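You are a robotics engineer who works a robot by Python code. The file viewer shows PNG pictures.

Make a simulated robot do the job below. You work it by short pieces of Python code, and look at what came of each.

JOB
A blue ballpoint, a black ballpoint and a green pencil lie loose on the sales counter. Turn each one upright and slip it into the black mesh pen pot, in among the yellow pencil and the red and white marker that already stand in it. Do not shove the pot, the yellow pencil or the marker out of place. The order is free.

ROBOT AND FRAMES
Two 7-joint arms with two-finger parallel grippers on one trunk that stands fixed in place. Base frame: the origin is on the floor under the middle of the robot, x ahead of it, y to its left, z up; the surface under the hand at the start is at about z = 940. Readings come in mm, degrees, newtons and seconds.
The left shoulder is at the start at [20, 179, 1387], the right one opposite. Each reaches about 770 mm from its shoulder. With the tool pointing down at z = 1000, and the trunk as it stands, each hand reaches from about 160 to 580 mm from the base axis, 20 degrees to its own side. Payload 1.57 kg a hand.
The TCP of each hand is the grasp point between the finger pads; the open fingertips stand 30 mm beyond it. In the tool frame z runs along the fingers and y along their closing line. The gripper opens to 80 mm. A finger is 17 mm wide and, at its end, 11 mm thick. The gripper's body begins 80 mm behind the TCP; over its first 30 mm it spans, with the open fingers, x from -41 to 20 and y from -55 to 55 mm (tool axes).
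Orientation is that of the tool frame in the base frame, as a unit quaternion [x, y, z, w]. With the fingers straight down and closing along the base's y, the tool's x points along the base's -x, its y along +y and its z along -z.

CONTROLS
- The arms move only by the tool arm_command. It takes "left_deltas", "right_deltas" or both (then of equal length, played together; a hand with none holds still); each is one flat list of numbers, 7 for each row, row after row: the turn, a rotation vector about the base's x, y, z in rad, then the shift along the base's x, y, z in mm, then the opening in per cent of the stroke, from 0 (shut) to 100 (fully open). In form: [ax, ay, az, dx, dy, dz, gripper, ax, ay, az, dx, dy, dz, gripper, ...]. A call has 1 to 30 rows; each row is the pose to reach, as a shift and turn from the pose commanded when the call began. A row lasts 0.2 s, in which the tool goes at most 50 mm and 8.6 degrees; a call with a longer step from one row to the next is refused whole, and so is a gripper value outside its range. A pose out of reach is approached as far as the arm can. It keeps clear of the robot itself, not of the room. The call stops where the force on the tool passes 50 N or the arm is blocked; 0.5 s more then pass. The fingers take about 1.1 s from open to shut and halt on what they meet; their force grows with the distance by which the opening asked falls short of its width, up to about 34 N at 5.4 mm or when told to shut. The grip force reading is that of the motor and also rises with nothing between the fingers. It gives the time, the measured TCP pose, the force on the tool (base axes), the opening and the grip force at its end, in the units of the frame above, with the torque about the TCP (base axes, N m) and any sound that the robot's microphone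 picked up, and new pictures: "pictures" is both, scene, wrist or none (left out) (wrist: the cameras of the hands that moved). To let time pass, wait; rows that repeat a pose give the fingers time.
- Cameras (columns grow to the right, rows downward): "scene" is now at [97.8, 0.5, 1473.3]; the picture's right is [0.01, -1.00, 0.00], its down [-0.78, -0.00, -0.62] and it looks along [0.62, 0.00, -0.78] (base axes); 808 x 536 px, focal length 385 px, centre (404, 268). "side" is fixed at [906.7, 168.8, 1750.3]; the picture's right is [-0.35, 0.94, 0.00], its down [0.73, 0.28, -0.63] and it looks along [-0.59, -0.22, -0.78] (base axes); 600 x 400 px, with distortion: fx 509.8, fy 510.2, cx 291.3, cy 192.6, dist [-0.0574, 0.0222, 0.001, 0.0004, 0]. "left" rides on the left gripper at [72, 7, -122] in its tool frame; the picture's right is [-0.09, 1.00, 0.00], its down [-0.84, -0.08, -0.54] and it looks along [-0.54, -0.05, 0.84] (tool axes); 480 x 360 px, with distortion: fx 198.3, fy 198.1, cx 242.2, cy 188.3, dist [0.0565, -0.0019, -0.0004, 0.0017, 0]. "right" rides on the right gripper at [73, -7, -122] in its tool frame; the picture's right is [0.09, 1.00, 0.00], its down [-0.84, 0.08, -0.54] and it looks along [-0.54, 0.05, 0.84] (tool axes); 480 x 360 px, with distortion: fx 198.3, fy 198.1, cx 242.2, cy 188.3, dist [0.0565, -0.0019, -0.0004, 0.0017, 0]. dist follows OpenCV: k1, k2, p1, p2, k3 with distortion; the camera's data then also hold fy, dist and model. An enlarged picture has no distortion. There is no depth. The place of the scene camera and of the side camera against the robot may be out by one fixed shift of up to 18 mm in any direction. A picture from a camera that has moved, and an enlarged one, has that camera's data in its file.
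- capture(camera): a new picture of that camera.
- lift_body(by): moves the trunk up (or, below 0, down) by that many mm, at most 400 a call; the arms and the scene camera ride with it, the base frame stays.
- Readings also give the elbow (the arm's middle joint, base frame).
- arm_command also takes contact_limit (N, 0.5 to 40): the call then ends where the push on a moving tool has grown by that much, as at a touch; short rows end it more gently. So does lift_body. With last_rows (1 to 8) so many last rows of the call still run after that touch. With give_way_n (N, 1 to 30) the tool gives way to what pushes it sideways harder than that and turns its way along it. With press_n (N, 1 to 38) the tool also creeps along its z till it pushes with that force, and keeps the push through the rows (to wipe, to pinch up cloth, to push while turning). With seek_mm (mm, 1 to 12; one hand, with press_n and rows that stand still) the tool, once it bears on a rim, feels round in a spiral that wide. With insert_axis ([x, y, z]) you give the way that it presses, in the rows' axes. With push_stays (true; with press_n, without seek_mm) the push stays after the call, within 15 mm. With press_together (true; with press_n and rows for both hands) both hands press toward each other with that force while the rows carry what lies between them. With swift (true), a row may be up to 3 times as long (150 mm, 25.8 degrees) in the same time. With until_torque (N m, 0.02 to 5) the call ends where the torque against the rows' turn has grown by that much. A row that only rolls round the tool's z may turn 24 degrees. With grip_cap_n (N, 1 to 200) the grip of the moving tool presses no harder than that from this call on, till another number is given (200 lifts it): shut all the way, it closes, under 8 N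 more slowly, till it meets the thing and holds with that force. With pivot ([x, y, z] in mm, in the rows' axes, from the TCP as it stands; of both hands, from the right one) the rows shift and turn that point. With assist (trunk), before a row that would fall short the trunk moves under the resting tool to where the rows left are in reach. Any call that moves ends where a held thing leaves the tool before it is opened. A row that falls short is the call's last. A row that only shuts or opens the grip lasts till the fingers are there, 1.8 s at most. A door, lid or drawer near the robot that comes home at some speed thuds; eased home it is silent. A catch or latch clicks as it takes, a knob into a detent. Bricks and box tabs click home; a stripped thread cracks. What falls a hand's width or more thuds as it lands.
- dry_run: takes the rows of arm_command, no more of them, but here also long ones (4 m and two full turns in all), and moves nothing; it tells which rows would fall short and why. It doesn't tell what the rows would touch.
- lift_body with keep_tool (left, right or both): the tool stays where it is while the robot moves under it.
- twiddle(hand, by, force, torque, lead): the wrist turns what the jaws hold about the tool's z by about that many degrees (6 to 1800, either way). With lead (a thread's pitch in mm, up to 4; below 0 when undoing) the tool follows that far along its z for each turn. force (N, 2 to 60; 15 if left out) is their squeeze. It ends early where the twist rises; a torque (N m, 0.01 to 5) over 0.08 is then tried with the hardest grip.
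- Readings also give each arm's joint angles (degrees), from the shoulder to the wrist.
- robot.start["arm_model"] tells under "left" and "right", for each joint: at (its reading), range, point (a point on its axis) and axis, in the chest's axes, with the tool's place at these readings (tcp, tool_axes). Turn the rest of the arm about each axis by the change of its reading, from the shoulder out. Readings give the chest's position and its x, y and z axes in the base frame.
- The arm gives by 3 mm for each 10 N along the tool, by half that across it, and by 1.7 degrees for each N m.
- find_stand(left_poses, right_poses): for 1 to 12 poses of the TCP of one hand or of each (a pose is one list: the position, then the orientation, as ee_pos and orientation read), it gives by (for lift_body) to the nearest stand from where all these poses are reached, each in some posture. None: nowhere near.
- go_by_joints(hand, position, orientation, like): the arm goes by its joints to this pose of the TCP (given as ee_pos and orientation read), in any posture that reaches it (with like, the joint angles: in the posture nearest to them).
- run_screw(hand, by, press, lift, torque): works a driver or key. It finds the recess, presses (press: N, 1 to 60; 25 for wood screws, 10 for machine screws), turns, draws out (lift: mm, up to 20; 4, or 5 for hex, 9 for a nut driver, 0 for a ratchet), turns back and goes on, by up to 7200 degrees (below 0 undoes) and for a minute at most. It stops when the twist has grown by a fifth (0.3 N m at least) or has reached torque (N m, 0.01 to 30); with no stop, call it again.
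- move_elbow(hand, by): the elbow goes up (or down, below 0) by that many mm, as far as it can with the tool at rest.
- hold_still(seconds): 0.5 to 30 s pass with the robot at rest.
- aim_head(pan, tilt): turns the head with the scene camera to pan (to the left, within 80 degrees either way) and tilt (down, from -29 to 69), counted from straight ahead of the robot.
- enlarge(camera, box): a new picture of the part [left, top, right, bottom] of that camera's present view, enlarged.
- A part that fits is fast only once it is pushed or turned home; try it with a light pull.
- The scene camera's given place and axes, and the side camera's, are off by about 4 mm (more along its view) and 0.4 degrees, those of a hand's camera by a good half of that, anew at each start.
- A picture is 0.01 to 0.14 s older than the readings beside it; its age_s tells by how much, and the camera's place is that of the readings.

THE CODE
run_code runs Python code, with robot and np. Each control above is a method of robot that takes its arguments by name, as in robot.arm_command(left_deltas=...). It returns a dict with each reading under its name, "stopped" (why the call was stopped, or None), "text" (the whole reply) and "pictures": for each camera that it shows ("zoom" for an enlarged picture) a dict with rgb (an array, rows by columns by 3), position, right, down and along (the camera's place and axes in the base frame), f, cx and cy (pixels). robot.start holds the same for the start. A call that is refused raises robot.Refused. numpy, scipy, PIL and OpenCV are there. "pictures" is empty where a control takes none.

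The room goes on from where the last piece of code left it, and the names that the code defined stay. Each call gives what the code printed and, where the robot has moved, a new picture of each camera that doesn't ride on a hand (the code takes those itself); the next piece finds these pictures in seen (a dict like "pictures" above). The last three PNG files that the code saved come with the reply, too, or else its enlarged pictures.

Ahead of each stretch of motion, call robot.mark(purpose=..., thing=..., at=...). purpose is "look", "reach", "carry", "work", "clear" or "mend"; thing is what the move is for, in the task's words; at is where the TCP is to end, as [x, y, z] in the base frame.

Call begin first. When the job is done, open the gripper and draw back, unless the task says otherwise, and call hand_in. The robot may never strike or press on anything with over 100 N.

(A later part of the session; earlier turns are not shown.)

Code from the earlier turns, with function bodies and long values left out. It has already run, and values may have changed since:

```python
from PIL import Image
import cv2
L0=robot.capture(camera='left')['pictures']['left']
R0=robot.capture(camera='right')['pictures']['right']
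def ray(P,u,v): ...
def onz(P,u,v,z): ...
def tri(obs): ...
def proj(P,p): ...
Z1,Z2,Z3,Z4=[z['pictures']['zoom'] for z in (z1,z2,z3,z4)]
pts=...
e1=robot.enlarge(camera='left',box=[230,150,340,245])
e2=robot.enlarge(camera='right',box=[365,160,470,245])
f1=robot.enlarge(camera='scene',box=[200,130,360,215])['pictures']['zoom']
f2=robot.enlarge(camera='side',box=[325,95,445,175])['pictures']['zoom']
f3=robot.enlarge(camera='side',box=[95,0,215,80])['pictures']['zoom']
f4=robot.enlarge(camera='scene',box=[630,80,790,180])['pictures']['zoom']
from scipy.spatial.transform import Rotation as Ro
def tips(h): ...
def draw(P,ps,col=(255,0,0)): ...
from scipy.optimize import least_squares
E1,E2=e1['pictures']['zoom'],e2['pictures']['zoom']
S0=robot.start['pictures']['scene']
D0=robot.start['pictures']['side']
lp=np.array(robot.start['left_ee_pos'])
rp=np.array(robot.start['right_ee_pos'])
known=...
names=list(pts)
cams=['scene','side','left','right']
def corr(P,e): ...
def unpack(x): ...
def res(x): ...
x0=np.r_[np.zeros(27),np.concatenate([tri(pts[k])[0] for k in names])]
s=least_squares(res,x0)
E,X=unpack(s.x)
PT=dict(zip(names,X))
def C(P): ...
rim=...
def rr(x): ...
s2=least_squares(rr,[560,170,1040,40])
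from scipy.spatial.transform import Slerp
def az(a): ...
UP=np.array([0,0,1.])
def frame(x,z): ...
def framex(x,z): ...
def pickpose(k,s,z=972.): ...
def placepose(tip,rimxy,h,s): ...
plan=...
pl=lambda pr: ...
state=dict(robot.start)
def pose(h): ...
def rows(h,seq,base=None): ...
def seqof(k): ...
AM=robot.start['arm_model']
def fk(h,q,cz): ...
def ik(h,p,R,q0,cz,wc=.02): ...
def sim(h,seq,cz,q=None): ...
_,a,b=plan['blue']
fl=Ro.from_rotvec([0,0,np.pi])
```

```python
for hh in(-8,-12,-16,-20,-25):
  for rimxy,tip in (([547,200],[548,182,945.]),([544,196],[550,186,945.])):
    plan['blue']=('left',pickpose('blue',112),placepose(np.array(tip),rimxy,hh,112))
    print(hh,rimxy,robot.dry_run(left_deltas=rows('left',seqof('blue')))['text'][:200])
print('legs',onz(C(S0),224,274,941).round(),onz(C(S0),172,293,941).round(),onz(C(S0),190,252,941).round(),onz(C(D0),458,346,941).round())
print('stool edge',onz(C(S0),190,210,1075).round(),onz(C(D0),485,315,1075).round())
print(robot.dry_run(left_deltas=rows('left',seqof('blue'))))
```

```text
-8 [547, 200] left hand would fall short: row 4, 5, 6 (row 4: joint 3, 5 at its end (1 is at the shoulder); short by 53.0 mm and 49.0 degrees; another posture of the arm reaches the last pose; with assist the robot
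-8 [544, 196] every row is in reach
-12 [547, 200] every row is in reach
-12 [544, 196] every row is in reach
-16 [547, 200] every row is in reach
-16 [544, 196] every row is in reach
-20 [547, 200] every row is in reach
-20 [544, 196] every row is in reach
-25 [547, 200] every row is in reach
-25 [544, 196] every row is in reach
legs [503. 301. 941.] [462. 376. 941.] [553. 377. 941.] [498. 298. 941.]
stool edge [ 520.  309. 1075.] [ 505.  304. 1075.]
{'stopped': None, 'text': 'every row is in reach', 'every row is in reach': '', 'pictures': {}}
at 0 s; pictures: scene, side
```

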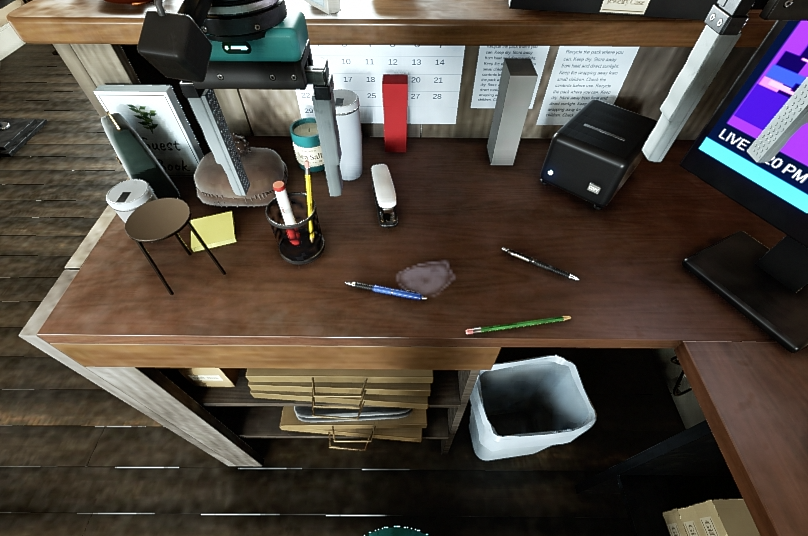

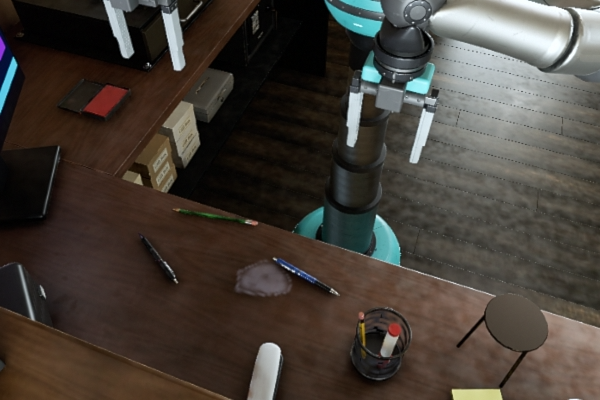

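```python
from math import comb
def ease(n,ramp=3):
    v=np.ones(n)
    r=min(ramp,n//2)
    for i in range(r): v[i]=v[n-1-i]=np.sin((i+1)/(r+1)*np.pi/2)**1.5
    return np.cumsum(v)/v.sum()
def bez(cp,s):
    n=len(cp)-1;return sum(comb(n,i)*s**i*(1-s)**(n-i)*np.array(c,float) for i,c in enumerate(cp))
def sample(fn,vmax=40,wmax=8.,ramp=3):
    S=np.linspace(0,1,301);F=[fn(s) for s in S]
    c=np.r_[0,np.cumsum([max(np.linalg.norm(b[0]-a[0])/vmax,np.degrees((b[1]*a[1].inv()).magnitude())/wmax,1e-9) for a,b in zip(F,F[1:])])]
    n=2
    while np.diff(np.r_[0,ease(n,ramp)]).max()*c[-1]>1:n+=1
    return [fn(float(np.clip(np.interp(e*c[-1],c,S),0,1))) for e in ease(n,ramp)]
def path(h,cps,R1,g0,g1=None,rw=(0,1),base=None,**kw):
    p0,R0_=base or pose(h);sl=Slerp([0,1],Ro.concatenate([R0_,R1]));g1=g0 if g1 is None else g1
    def fn(s):
        u=float(np.clip((s-rw[0])/(rw[1]-rw[0]),0,1))
        return bez([p0]+list(cps),s),sl(u),g0+(g1-g0)*min(1,s/.8)
    return sample(fn,**kw)
def show(r,h):
    print('stopped',r['stopped'],'t',r.get('time_s'),{k[len(h)+1:]:v for k,v in r.items() if k.startswith(h+'_')},'chest',r.get('chest position'))
    for l in r['text'].split('\n'):
        if not l.startswith(('left_','right_','time_s','trunk','chest','head')):print('  ',l)
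def go(h,seq,**kw):
    r=robot.arm_command(**{h+'_deltas':rows(h,seq)},**kw);state.update({k:v for k,v in r.items() if k!='pictures'});show(r,h);return r
Rs=Ro.from_quat([0,1,0,0])
ET={h:np.r_[Rs.inv().apply(E[h][:3]),Rs.inv().apply(E[h][3:])] for h in('left','right')}
def snap(cam,box=None):
    P=robot.capture(camera=cam)['pictures'][cam] if box is None else robot.enlarge(camera=cam,box=[int(b) for b in box])['pictures']['zoom']
    if cam in ET:
        R=pose(cam)[1];return corr(P,np.r_[R.apply(ET[cam][:3]),R.apply(ET[cam][3:])])
    return corr(P,E[cam])
def save(n,*ims):
    w=max(i.shape[1] for i in ims)
    Image.fromarray(np.vstack([np.pad(i,((0,0),(0,w-i.shape[1]),(0,0))) for i in ims])).save(n)
p,R=pickpose('blue',112)
tgt=p+45*UP
seq=path('left',[tgt+110*UP,tgt],R,100,40,rw=(0,.85))
print(len(seq),robot.dry_run(left_deltas=rows('left',seq))['text'])
robot.mark(purpose='reach',thing='blue ballpoint',at=[float(v) for v in p])
go('left',seq)
A=snap('left');B=snap('left',[120,60,360,300])
ps=[PT['blue_tip'],PT['blue_end'],np.r_[pose('left')[0][:2],946.5]]
save('a.png',cv2.resize(draw(A,ps),None,fx=2,fy=2));save('b.png',cv2.resize(draw(B,ps),None,fx=2,fy=2))
```

```text
14 every row is in reach
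stopped None t 3.2 {'ee_pos': [457.4, -22.4, 1016.2], 'orientation': [-0.628, 0.778, 0.001, -0.001], 'contact_force': [-0.8, -0.5, -0.2], 'ft_torque': [-0.01, -0.04, 0.02], 'gripper_width': 33.3, 'finger_force': 0.0, 'joint angles': [70.3, 6.8, -90.1, 62.9, -106.3, 79.2, -44.5], 'elbow': [292.9, 186.3, 1285.8]} chest [0.3, 1.1, 1383.9]
   left joints allow a turn about the tool's z of: [130.0, -240.0]
at 3 s; pictures: scene, side, a.png, b.png
```

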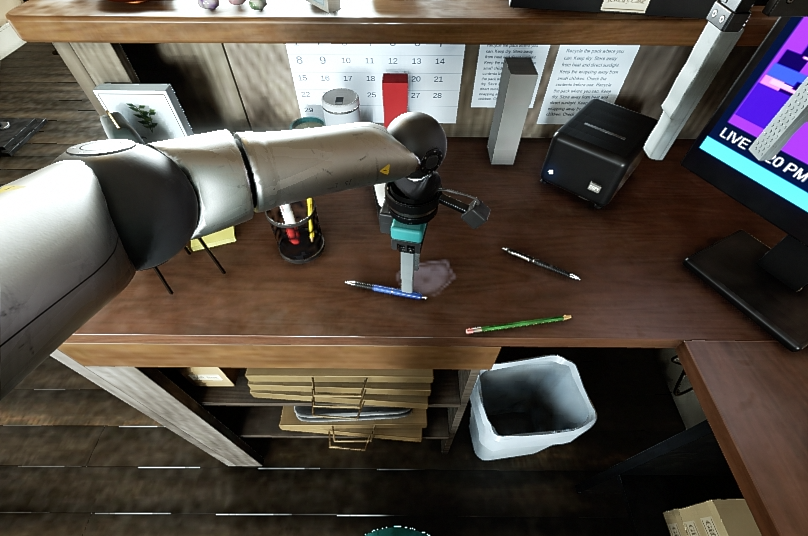

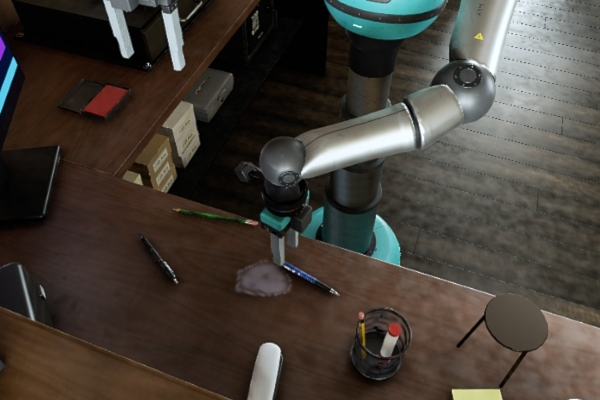

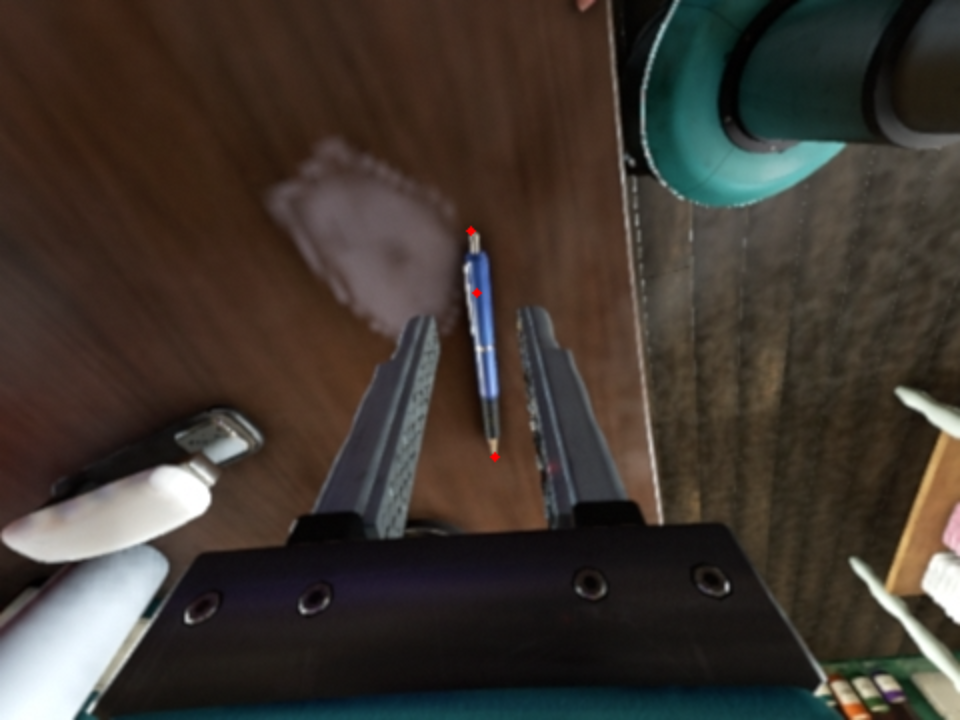

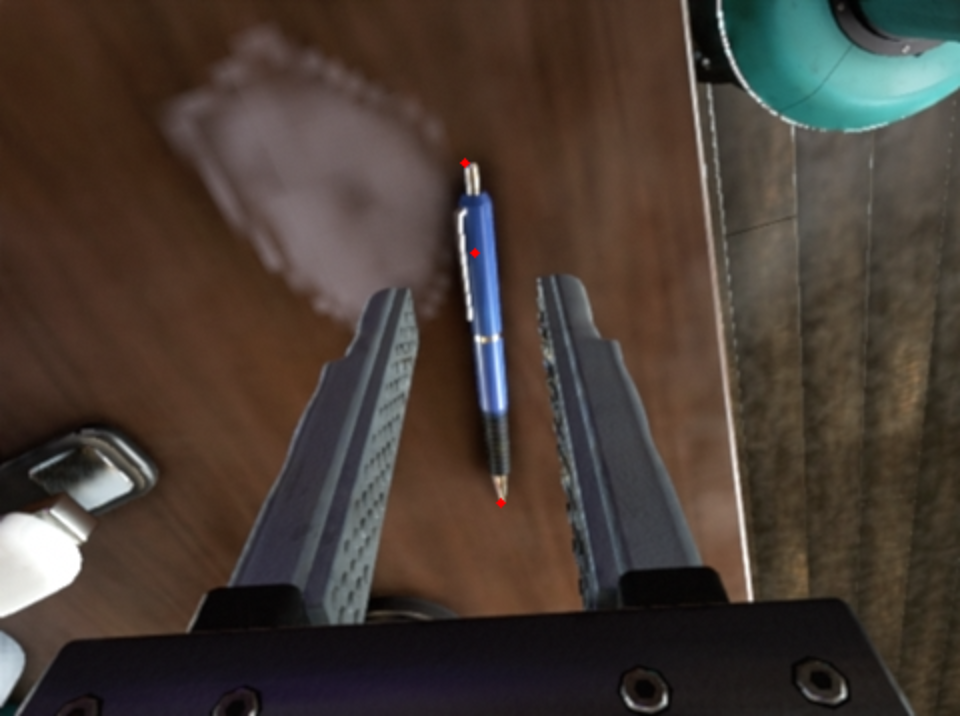

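```python
print(onz(B,236,81.5,946.3),onz(B,251,251.5,946.3))
PT['blue_end']=onz(B,236,81.5,946.3);PT['blue_tip']=onz(B,251,251.5,946.3)
p,R=pickpose('blue',111)
seq=[(np.r_[p[:2],z],R,40) for z in (1005,990,979,976,974.5,973.3,972.2,971.1,970,969,968)]
r=go('left',seq,contact_limit=3)
B=snap('left',[160,90,320,250]);save('b.png',cv2.resize(B['rgb'],None,fx=2,fy=2))
```

```text
[449.31748717 -49.41964363 946.3       ] [480.96130981  88.23483303 946.3       ]
stopped None t 6.7 {'ee_pos': [456.6, -19.7, 969.8], 'orientation': [-0.625, 0.781, -0.002, 0.002], 'contact_force': [-0.1, -0.1, 2.7], 'ft_torque': [0.01, 0.02, 0.04], 'gripper_width': 33.3, 'finger_force': 0.1, 'joint angles': [65.9, 4.6, -92.2, 56.4, -108.6, 73.5, -47.8], 'elbow': [286.9, 171.3, 1263.6]} chest [0.1, 1.1, 1383.9]
   left joints allow a turn about the tool's z of: [120.0, -230.0]
at 7 s; pictures: scene, side, b.png
```

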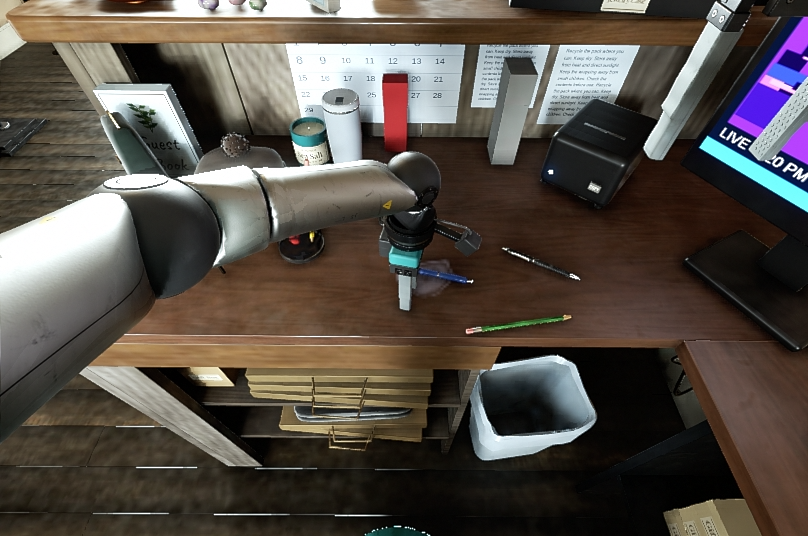

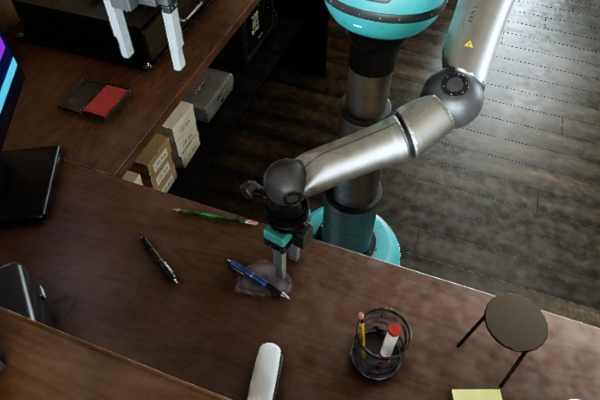

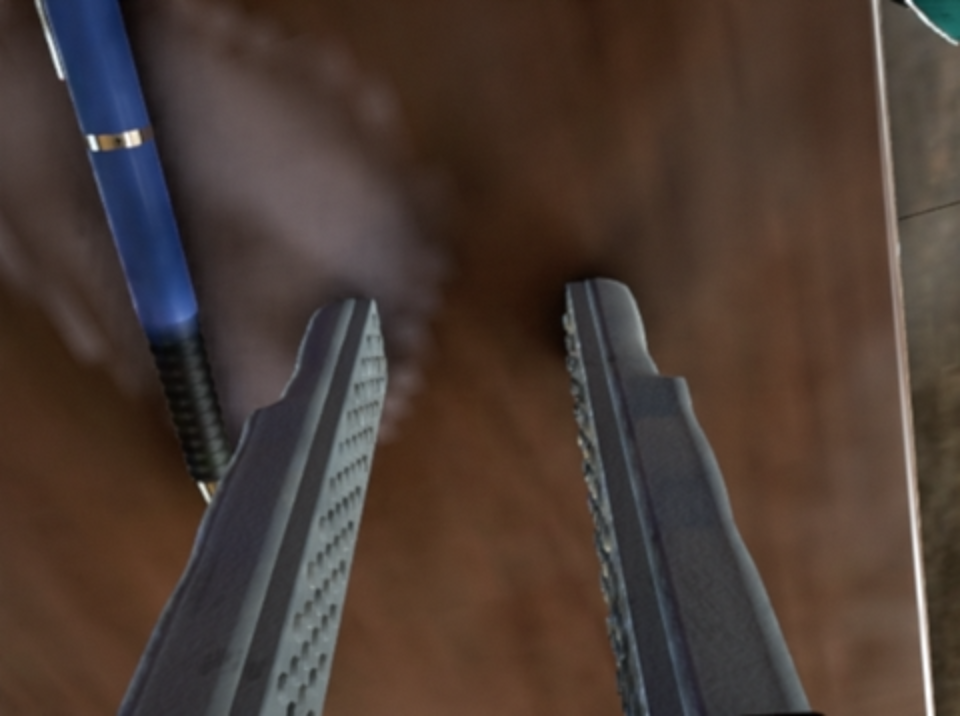

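```python
A=snap('scene',[380,235,500,315]);B=snap('side',[205,240,310,310]);Cc=snap('left')
save('a.png',A['rgb']);save('b.png',B['rgb']);save('c.png',cv2.resize(Cc['rgb'],None,fx=2,fy=2))
```

```text
at 7 s; pictures: a.png, b.png, c.png
```

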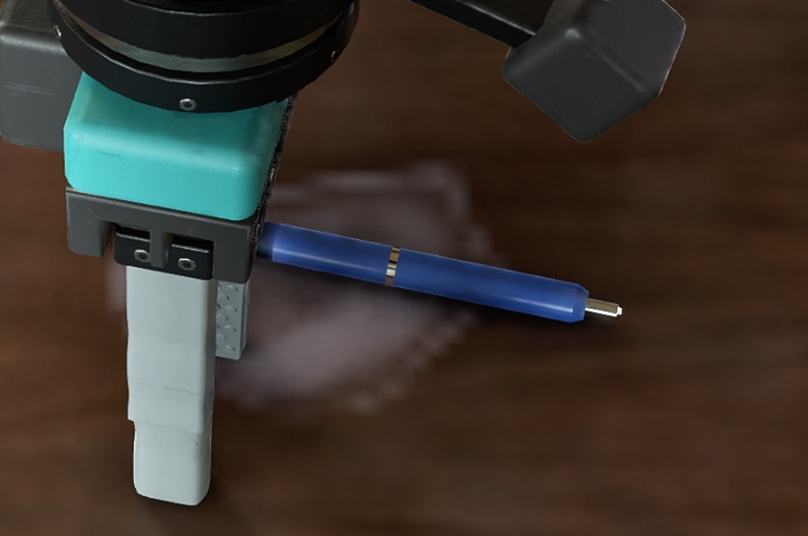

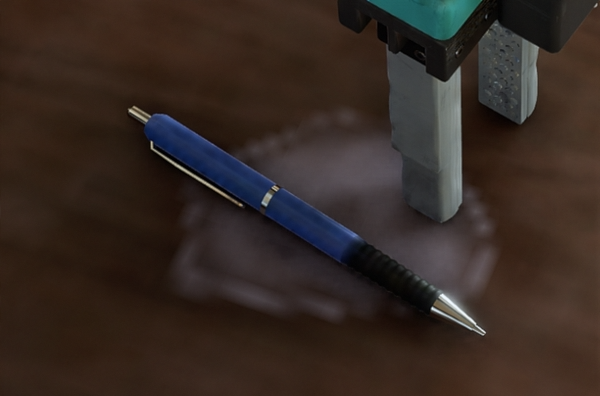

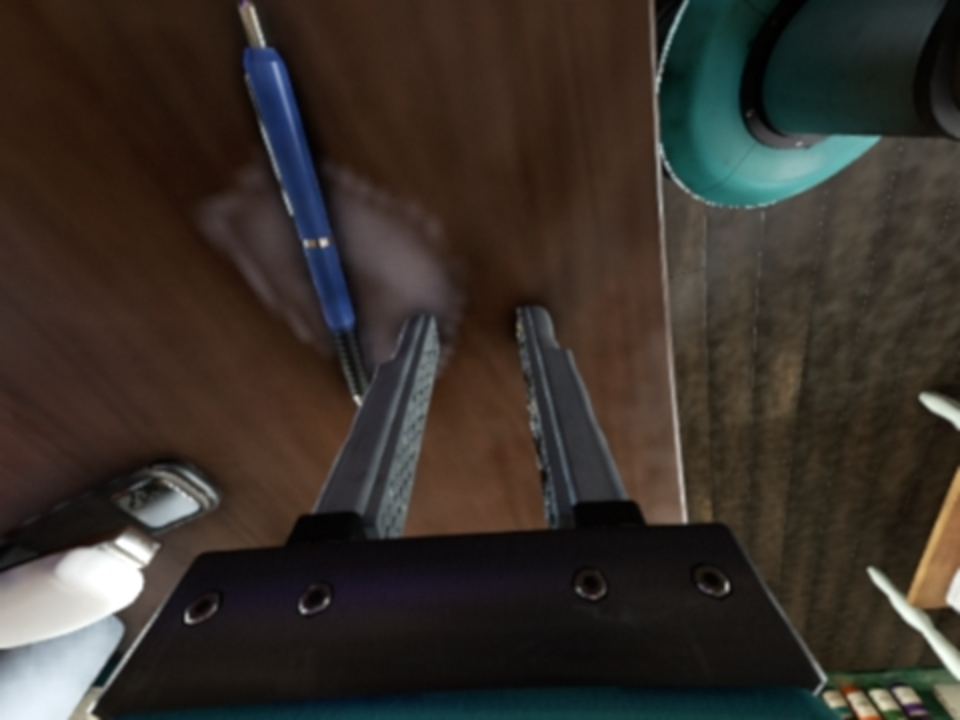

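```python
print(tri([(A,622,310),(B,129,110),(Cc,122.5,0)]),[onz(*o,945.5).round(1) for o in [(A,622,310),(B,129,110),(Cc,122.5,0)]])
print(tri([(A,394,266),(B,269,198),(Cc,158.5,121)]),[onz(*o,945.5).round(1) for o in [(A,394,266),(B,269,198),(Cc,158.5,121)]])
print(onz(B,485,334,945.5),onz(B,435,304,945.5),onz(Cc,180,198,945.5))
PT['blue_end']=np.mean([onz(*o,945.5) for o in [(A,622,310),(B,129,110),(Cc,122.5,0)]],0);PT['blue_tip']=onz(B,485,334,945.5)
plan['blue']=('left',pickpose('blue',111,970.7),placepose(np.array([550,186,944.]),[544,197],-16,111))
print(plan['blue'][1][0],np.linalg.norm(PT['blue_tip']-PT['blue_end']))
print(robot.dry_run(left_deltas=rows('left',seqof('blue')))['text'])
sim('left',seqof('blue'),1384)
```

```text
(array([ 484. , -127.6,  946.5]), [1.0, 0.7, 1.5]) [array([ 485.8, -128.3,  945.5]), array([ 483.8, -128.5,  945.5]), array([ 483.3, -126.6,  945.5])]
(array([498. , -70.9, 947.4]), [0.1, 1.4, 1.5]) [array([499.4, -71.2, 945.5]), array([497.5, -72.8, 945.5]), array([498.4, -69.2, 945.5])]
[517.72578897   8.66973709 945.5       ] [513.64650627  -9.51556914 945.5       ] [515.50069069  -5.31588568 945.5       ]
[491.31564823 -99.14262058 970.7       ] 140.54177321932684
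left hand would fall short: row 1, 2, 3 (row 1: joint 2 at its end (1 is at the shoulder); short by 7.0 mm and 0.0 degrees; another posture of the arm reaches the last pose; with assist the robot looks for a place from which the rows are in reach)
[ 491.  -99. 1031.] [  73.  -23.  -87.   13. -103.   76.  -66.] err 2.5 min6 76 elb [ 265.   40. 1309.] wr [ 488.  -97. 1241.]
[491. -99. 971.] [  66.  -23.  -89.   12. -105.   67.  -67.] err 14.5 min6 67 elb [ 255.   41. 1280.] wr [ 472.  -88. 1184.]
[ 491.  -99. 1071.] [  77.  -17.  -87.   27. -102.   82.  -59.] err 4.2 min6 75 elb [ 282.   66. 1324.] wr [ 492.  -99. 1281.]
[ 518.  206. 1172.] [   2.   30.  -10.  105. -155.    4.   11.] err 0.1 min6 4 elb [  54.  322. 1131.] wr [ 317.  262. 1152.]
[ 518.  206. 1052.] [   5.   28.  -21.   79. -157.  -20.   11.] err 0.0 min6 8 elb [  67.  308. 1125.] wr [ 317.  262. 1032.]
[ 460.  222. 1066.] [  -9.   32.  -15.   93. -153.  -19.    8.] err 0.0 min6 19 elb [   8.  330. 1133.] wr [ 259.  278. 1047.]
at 7 s; pictures: scene, side
```

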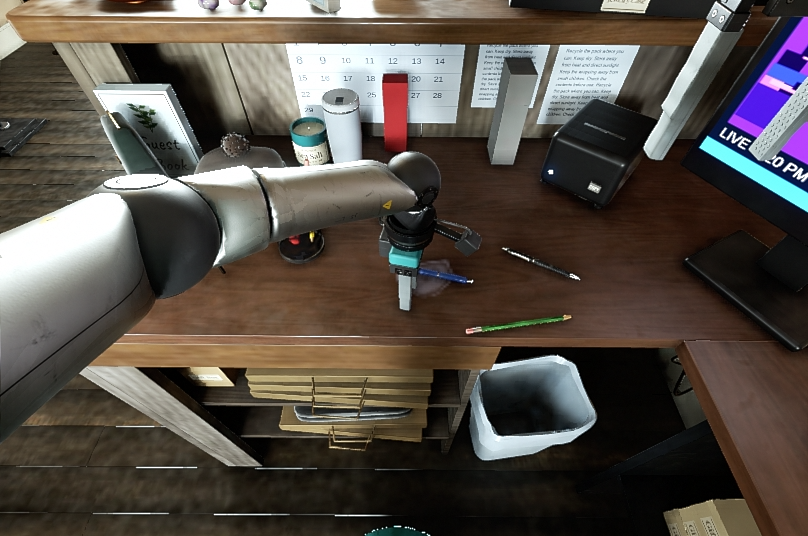

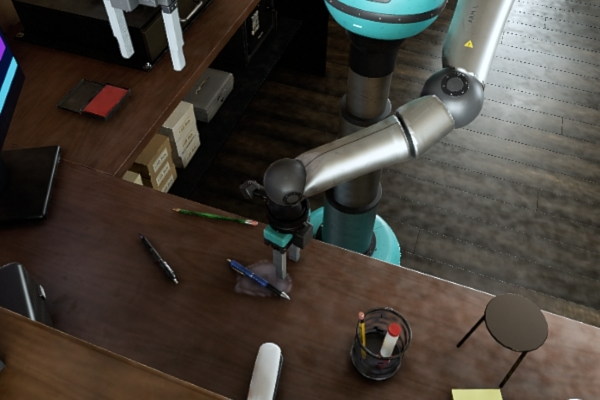

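```python
for s_,roll,cz in ((108,0,1284),(108,0,1254),(108,2,1254),(108,0,1224)):
    p,R=pickpose('blue',s_,970.7);t=R.apply([-1,0,0]);Rr=Ro.from_rotvec(-t*np.radians(roll))
    p=p-26*UP+Rr.apply(26*UP);R=Rr*R
    plan['blue']=('left',(p,R),placepose(np.array([549,185,944.]),[546,198],-18,s_))
    print(s_,roll,cz,robot.find_stand(left_poses=[pl(plan['blue'][1]),pl(plan['blue'][2])])['text']);sim('left',seqof('blue'),cz)
```

```text
108 0 1284 by: None
[ 492.  -96. 1031.] [  83.  -12.  -85.   37. -100.   89.  -54.] err 0.1 min6 79 elb [ 296.   89. 1252.] wr [ 492.  -96. 1241.]
[492. -96. 971.] [  77.  -16.  -87.   28. -101.   82.  -59.] err 0.1 min6 82 elb [ 284.   71. 1224.] wr [ 492.  -96. 1181.]
[ 492.  -96. 1071.] [ 87. -12. -84.  39. -97.  92. -54.] err 0.0 min6 87 elb [ 298.   92. 1274.] wr [ 492.  -96. 1281.]
[ 521.  208. 1169.] [   9.   41.  -10.  117. -160.   21.   30.] err 0.1 min6 21 elb [  83.  365. 1068.] wr [ 321.  271. 1154.]
[ 521.  208. 1049.] [   3.   34.  -14.  100. -163.   -0.   23.] err 0.0 min6 0 elb [  59.  336. 1040.] wr [ 321.  271. 1034.]
[ 464.  226. 1065.] [ -11.   38.   -5.  113. -159.    1.   22.] err 0.0 min6 0 elb [   2.  355. 1050.] wr [ 264.  289. 1050.]
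108 0 1254 by: None
[ 492.  -96. 1031.] [ 86. -12. -84.  38. -98.  91. -54.] err 0.1 min6 80 elb [ 298.   92. 1238.] wr [ 492.  -96. 1241.]
[492. -96. 971.] [  80.  -14.  -87.   34. -100.   85.  -56.] err 0.0 min6 85 elb [ 292.   83. 1208.] wr [ 492.  -96. 1181.]
[ 492.  -96. 1071.] [ 91. -12. -83.  38. -95.  95. -54.] err 0.0 min6 90 elb [ 298.   91. 1260.] wr [ 492.  -96. 1281.]
[ 521.  208. 1169.] [  13.   44.  -11.  120. -161.   25.   36.] err 0.1 min6 25 elb [  95.  379. 1054.] wr [ 321.  271. 1154.]
[ 521.  208. 1049.] [   4.   35.  -13.  106. -164.    5.   27.] err 0.0 min6 5 elb [  61.  343. 1015.] wr [ 321.  271. 1034.]
[ 464.  226. 1065.] [ -11.   39.   -3.  118. -161.    6.   26.] err 0.0 min6 6 elb [   5.  362. 1026.] wr [ 264.  289. 1050.]
108 2 1254 by: None
[ 491.  -96. 1031.] [ 86.  -9. -84.  45. -99.  90. -50.] err 0.0 min6 80 elb [ 302.  105. 1236.] wr [ 484.  -94. 1241.]
[491. -96. 971.] [  80.  -11.  -87.   41. -101.   84.  -52.] err 0.0 min6 84 elb [ 296.   98. 1206.] wr [ 484.  -94. 1181.]
[ 491.  -96. 1071.] [ 90.  -9. -83.  44. -96.  94. -50.] err 0.0 min6 89 elb [ 302.  104. 1259.] wr [ 484.  -94. 1281.]
[ 521.  208. 1169.] [  13.   45.  -11.  120. -162.   25.   37.] err 0.1 min6 25 elb [  95.  381. 1055.] wr [ 321.  271. 1154.]
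[ 521.  208. 1049.] [   4.   35.  -13.  106. -164.    5.   27.] err 0.0 min6 5 elb [  61.  343. 1015.] wr [ 321.  271. 1034.]
[ 464.  226. 1065.] [ -11.   39.   -3.  118. -161.    6.   26.] err 0.0 min6 6 elb [   5.  362. 1026.] wr [ 264.  289. 1050.]
108 0 1224 by: None
[ 492.  -96. 1031.] [ 89. -12. -82.  38. -97.  94. -54.] err 0.1 min6 81 elb [ 298.   92. 1224.] wr [ 492.  -96. 1241.]
[492. -96. 971.] [ 83. -12. -86.  37. -99.  88. -54.] err 0.0 min6 88 elb [ 296.   89. 1193.] wr [ 492.  -96. 1181.]
[ 492.  -96. 1071.] [ 94. -13. -81.  36. -94.  98. -55.] err 0.0 min6 93 elb [ 296.   86. 1247.] wr [ 492.  -96. 1281.]
[ 521.  208. 1169.] [  18.   49.  -13.  122. -161.   29.   42.] err 0.1 min6 29 elb [ 107.  393. 1045.] wr [ 321.  271. 1154.]
[ 521.  208. 1049.] [   5.   37.  -11.  110. -164.   10.   29.] err 0.0 min6 10 elb [ 67. 352. 992.] wr [ 321.  271. 1034.]
[ 464.  226. 1065.] [ -10.   41.   -1.  122. -161.   11.   29.] err 0.0 min6 11 elb [  11.  370. 1002.] wr [ 264.  289. 1050.]
at 7 s; pictures: scene, side
```

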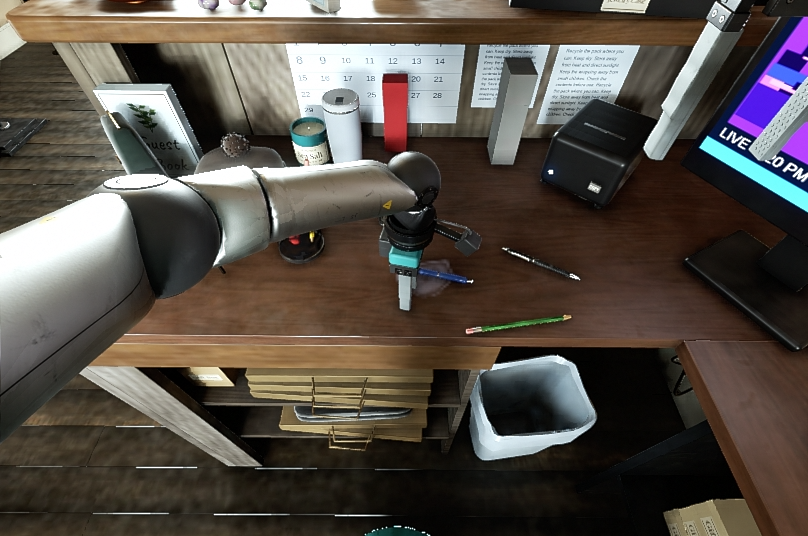

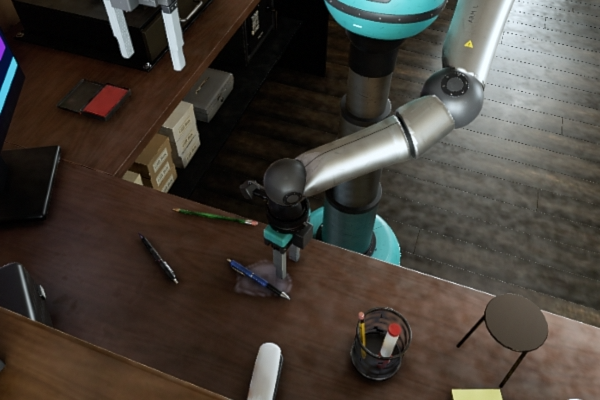

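```python
def blueplan(s_,roll,hh):
    p,R=pickpose('blue',s_,970.7);t=R.apply([-1,0,0]);Rr=Ro.from_rotvec(-t*np.radians(roll))
    p=p-26*UP+Rr.apply(26*UP);R=Rr*R
    plan['blue']=('left',(p,R),placepose(np.array([549,185,944.]),[546,198],hh,s_))
for dz in(100,130):
  for roll in(0,2):
    for hh in (-16,-20):
        blueplan(108,roll,hh)
        sq=[(pose('left')[0]+(dz+30)*UP,pose('left')[1],40)]+[(p+dz*UP,R,g) for p,R,g in seqof('blue')]
        print(dz,roll,hh,robot.dry_run(left_deltas=rows('left',sq))['text'][:220])
for roll in(0,2,4,6,8):
    blueplan(108,roll,-18);print(roll,robot.find_stand(left_poses=[pl(plan['blue'][1])])['text'])
print(robot.find_stand(left_poses=[pl(plan['blue'][2])])['text'])
```

```text
100 0 -16 every row is in reach
100 0 -20 every row is in reach
100 2 -16 every row is in reach
100 2 -20 every row is in reach
130 0 -16 every row is in reach
130 0 -20 every row is in reach
130 2 -16 every row is in reach
130 2 -20 every row is in reach
0 by: None
2 by: None
4 by: -200.0
6 by: -200.0
8 by: -200.0
by: -100.0
at 7 s; pictures: scene, side
```

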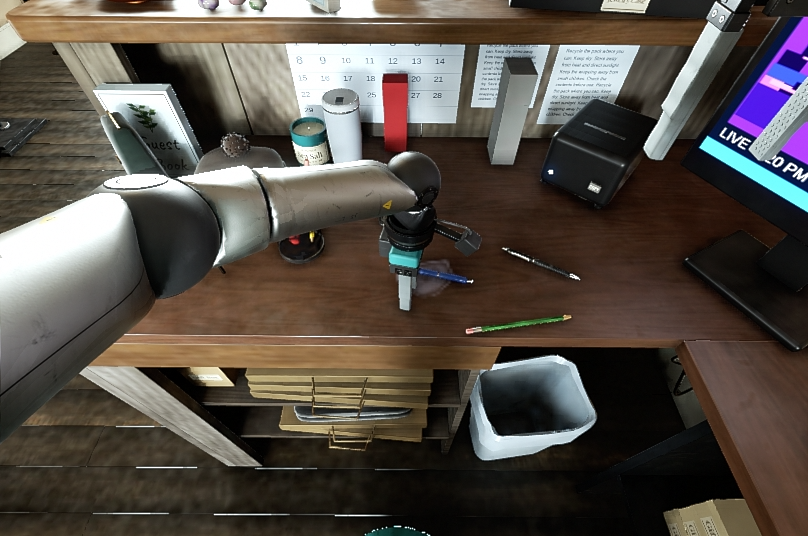

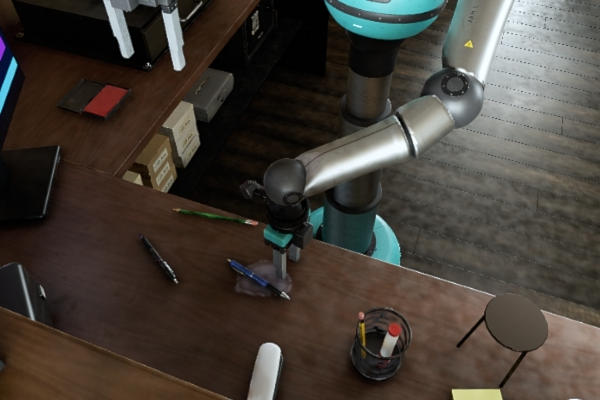

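```python
blueplan(108,0,-18)
p,R=plan['blue'][1];p0=pose('left')[0]
tgt=p0+(p-p0)*.72;tgt[2]=1012
seq=path('left',[p0+42*UP,tgt],R,40,vmax=28,ramp=2)
d=robot.dry_run(left_deltas=rows('left',seq))['text'];print(len(seq),d)
if d.startswith('every'):
    robot.mark(purpose='mend',thing='blue ballpoint',at=[float(v) for v in p])
    go('left',seq)
    r=robot.lift_body(by=-110,keep_tool='left');state.update(r);show(r,'left');show(r,'right')
    A=snap('left');B=snap('left',[120,40,360,280])
    ps=[PT['blue_tip'],PT['blue_end'],np.r_[p[:2],945.5]]
    save('b.png',cv2.resize(draw(B,ps),None,fx=2,fy=2))
```

```text
5 every row is in reach
stopped None t 8.0 {'ee_pos': [483.7, -72.7, 1011.8], 'orientation': [-0.617, 0.787, 0.002, -0.002], 'contact_force': [-0.5, 0.1, -0.1], 'ft_torque': [0.02, -0.01, -0.01], 'gripper_width': 33.3, 'finger_force': 0.0, 'joint angles': [70.4, -11.1, -89.4, 33.8, -104.3, 76.8, -57.3], 'elbow': [281.5, 93.7, 1290.2]} chest [0.3, 1.0, 1383.9]
   left joints allow a turn about the tool's z of: [110.0, -230.0]
stopped None t 10.2 {'ee_pos': [483.3, -73.2, 1012.8], 'orientation': [-0.615, 0.789, 0.002, -0.001], 'contact_force': [-0.1, 0.2, 0.0], 'ft_torque': [0.0, 0.01, 0.01], 'gripper_width': 33.3, 'finger_force': 0.0, 'joint angles': [80.4, -4.4, -83.9, 50.6, -101.5, 89.3, -49.7], 'elbow': [305.9, 128.3, 1230.9]} chest [-0.3, 0.4, 1277.4]
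stopped None t 10.2 {'ee_pos': [376.6, -267.6, 1196.8], 'orientation': [0.0, 1.0, 0.001, 0.0], 'contact_force': [-0.2, 0.5, 0.4], 'ft_torque': [-0.02, -0.03, -0.01], 'gripper_width': 79.9, 'finger_force': 0.0, 'joint angles': [90.0, 60.4, -63.9, 104.0, -83.2, 115.2, -134.8], 'elbow': [188.9, -417.3, 1293.3]} chest [-0.3, 0.4, 1277.4]
at 10 s; pictures: scene, side, b.png
```

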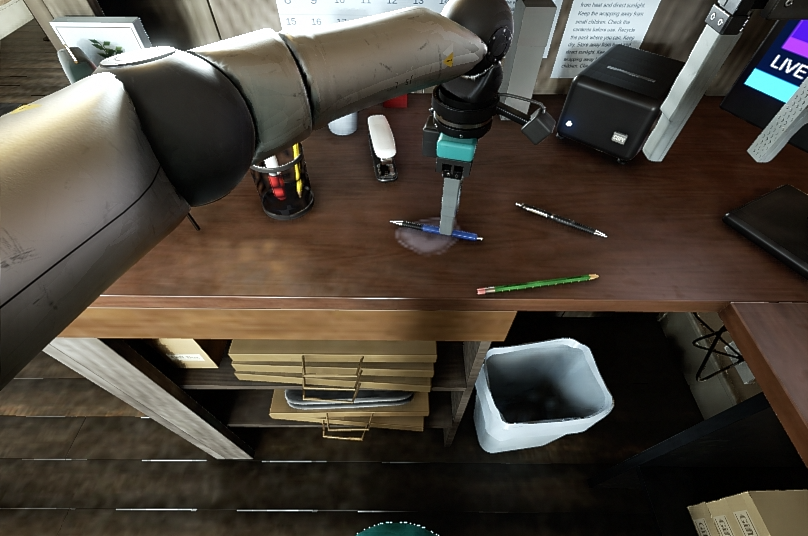

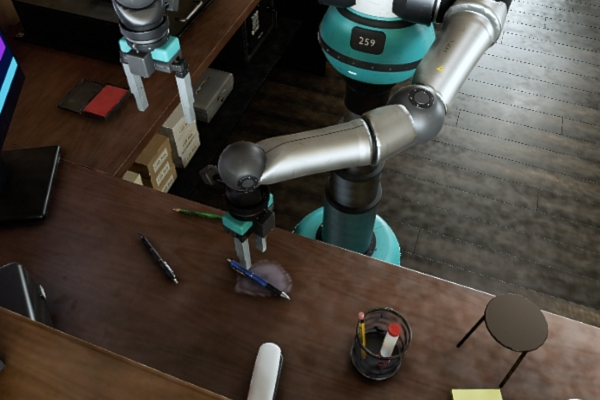

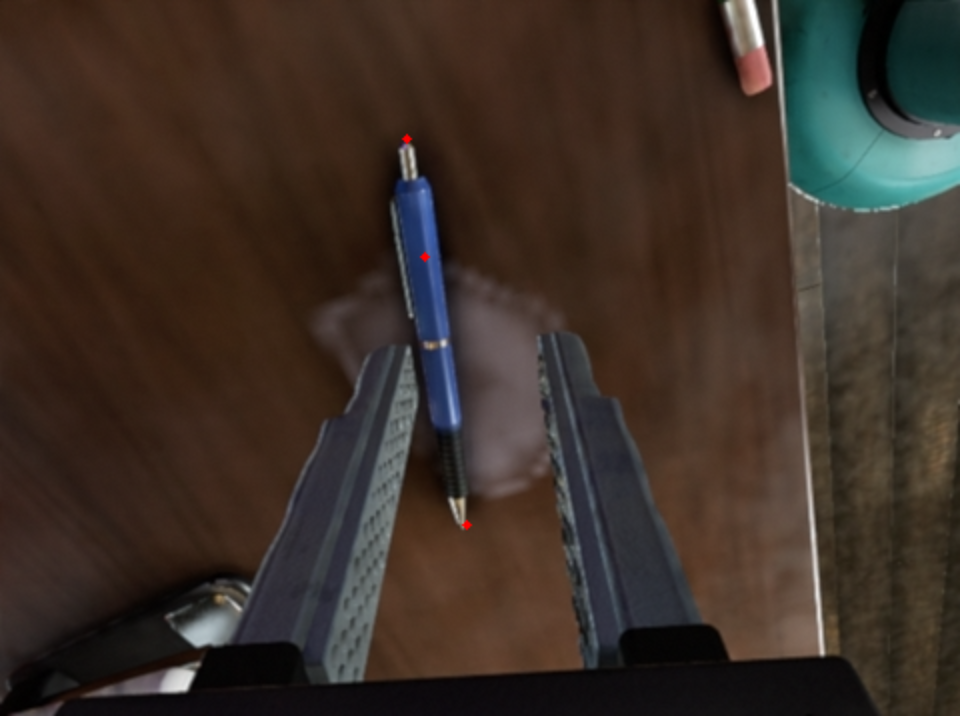

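```python
p=p+[0.8,0,0];p[2]=971.0
seq=path('left',[p+32*UP,p+12*UP,p],R,40,vmax=16,ramp=2)
d=robot.dry_run(left_deltas=rows('left',seq))['text'];print(len(seq),d)
if d.startswith('every'):
    robot.mark(purpose='reach',thing='blue ballpoint',at=[float(v) for v in p])
    go('left',seq)
    B=snap('left',[140,80,340,260]);save('b.png',cv2.resize(B['rgb'],None,fx=2,fy=2))
```

```text
5 every row is in reach
stopped None t 11.5 {'ee_pos': [490.8, -97.7, 970.0], 'orientation': [-0.617, 0.787, 0.0, 0.001], 'contact_force': [-0.1, 0.0, 0.0], 'ft_torque': [0.01, 0.01, 0.02], 'gripper_width': 33.0, 'finger_force': 0.2, 'joint angles': [77.1, -15.1, -85.8, 31.0, -103.0, 83.2, -57.3], 'elbow': [286.6, 75.6, 1219.0]} chest [-0.4, 0.6, 1277.4]
   left joints allow a turn about the tool's z of: [110.0, -230.0]
at 12 s; pictures: scene, side, b.png
```

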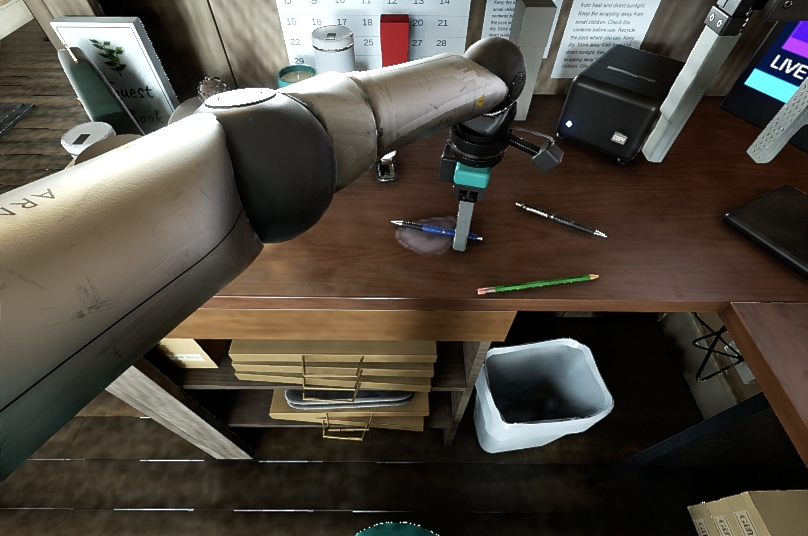

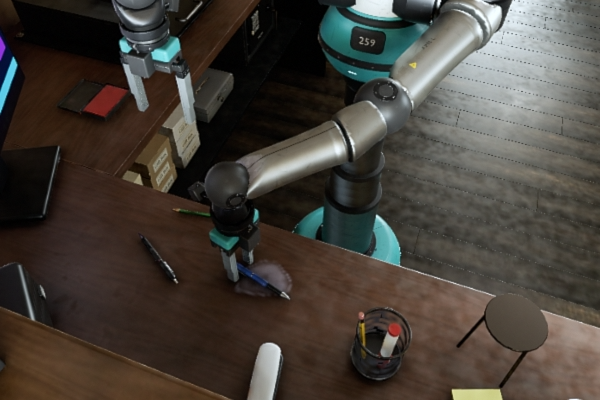

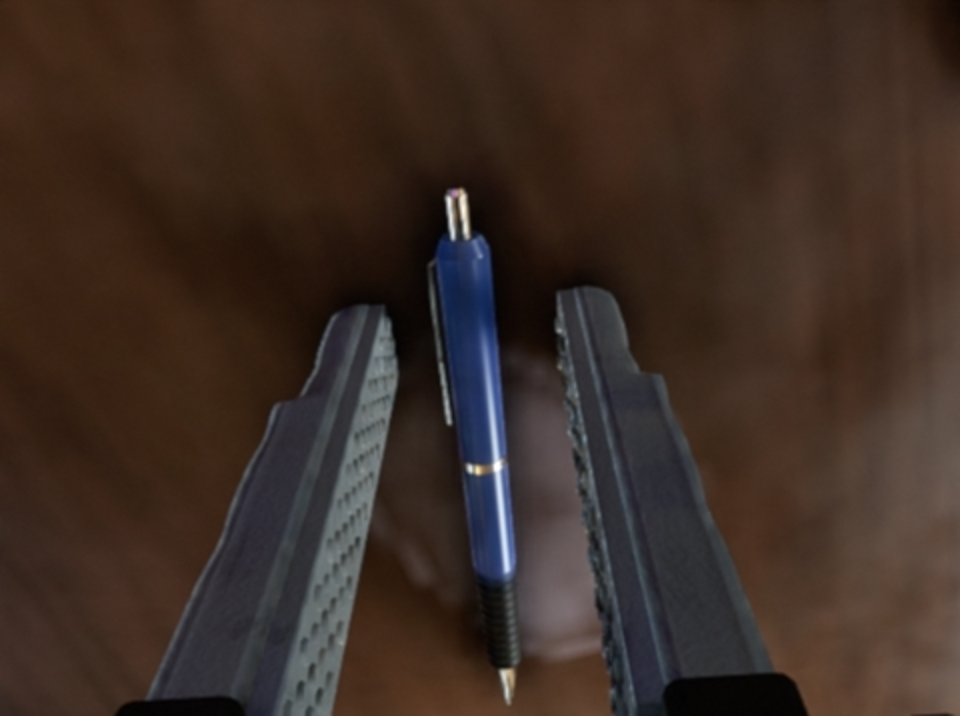

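```python
p0,R0_=pose('left')
go('left',[(p0,R0_,0)],grip_cap_n=18)
B=snap('left',[140,80,340,270]);save('b.png',cv2.resize(B['rgb'],None,fx=2,fy=2))
```

```text
stopped None t 13.2 {'ee_pos': [491.2, -97.9, 970.0], 'orientation': [-0.616, 0.788, 0.0, 0.001], 'contact_force': [0.7, 0.1, 0.6], 'mean force': [0.02, 0.01, 0.03], 'ft_torque': [0.0, 0.0, 0.01], 'gripper_width': 11.5, 'finger_force': 16.1, 'joint angles': [77.1, -15.3, -85.8, 30.5, -103.0, 83.1, -57.7], 'elbow': [288.3, 73.9, 1218.2]} chest [-0.3, 0.4, 1277.4]
   left joints allow a turn about the tool's z of: [110.0, -230.0]
at 13 s; pictures: scene, side, b.png
```

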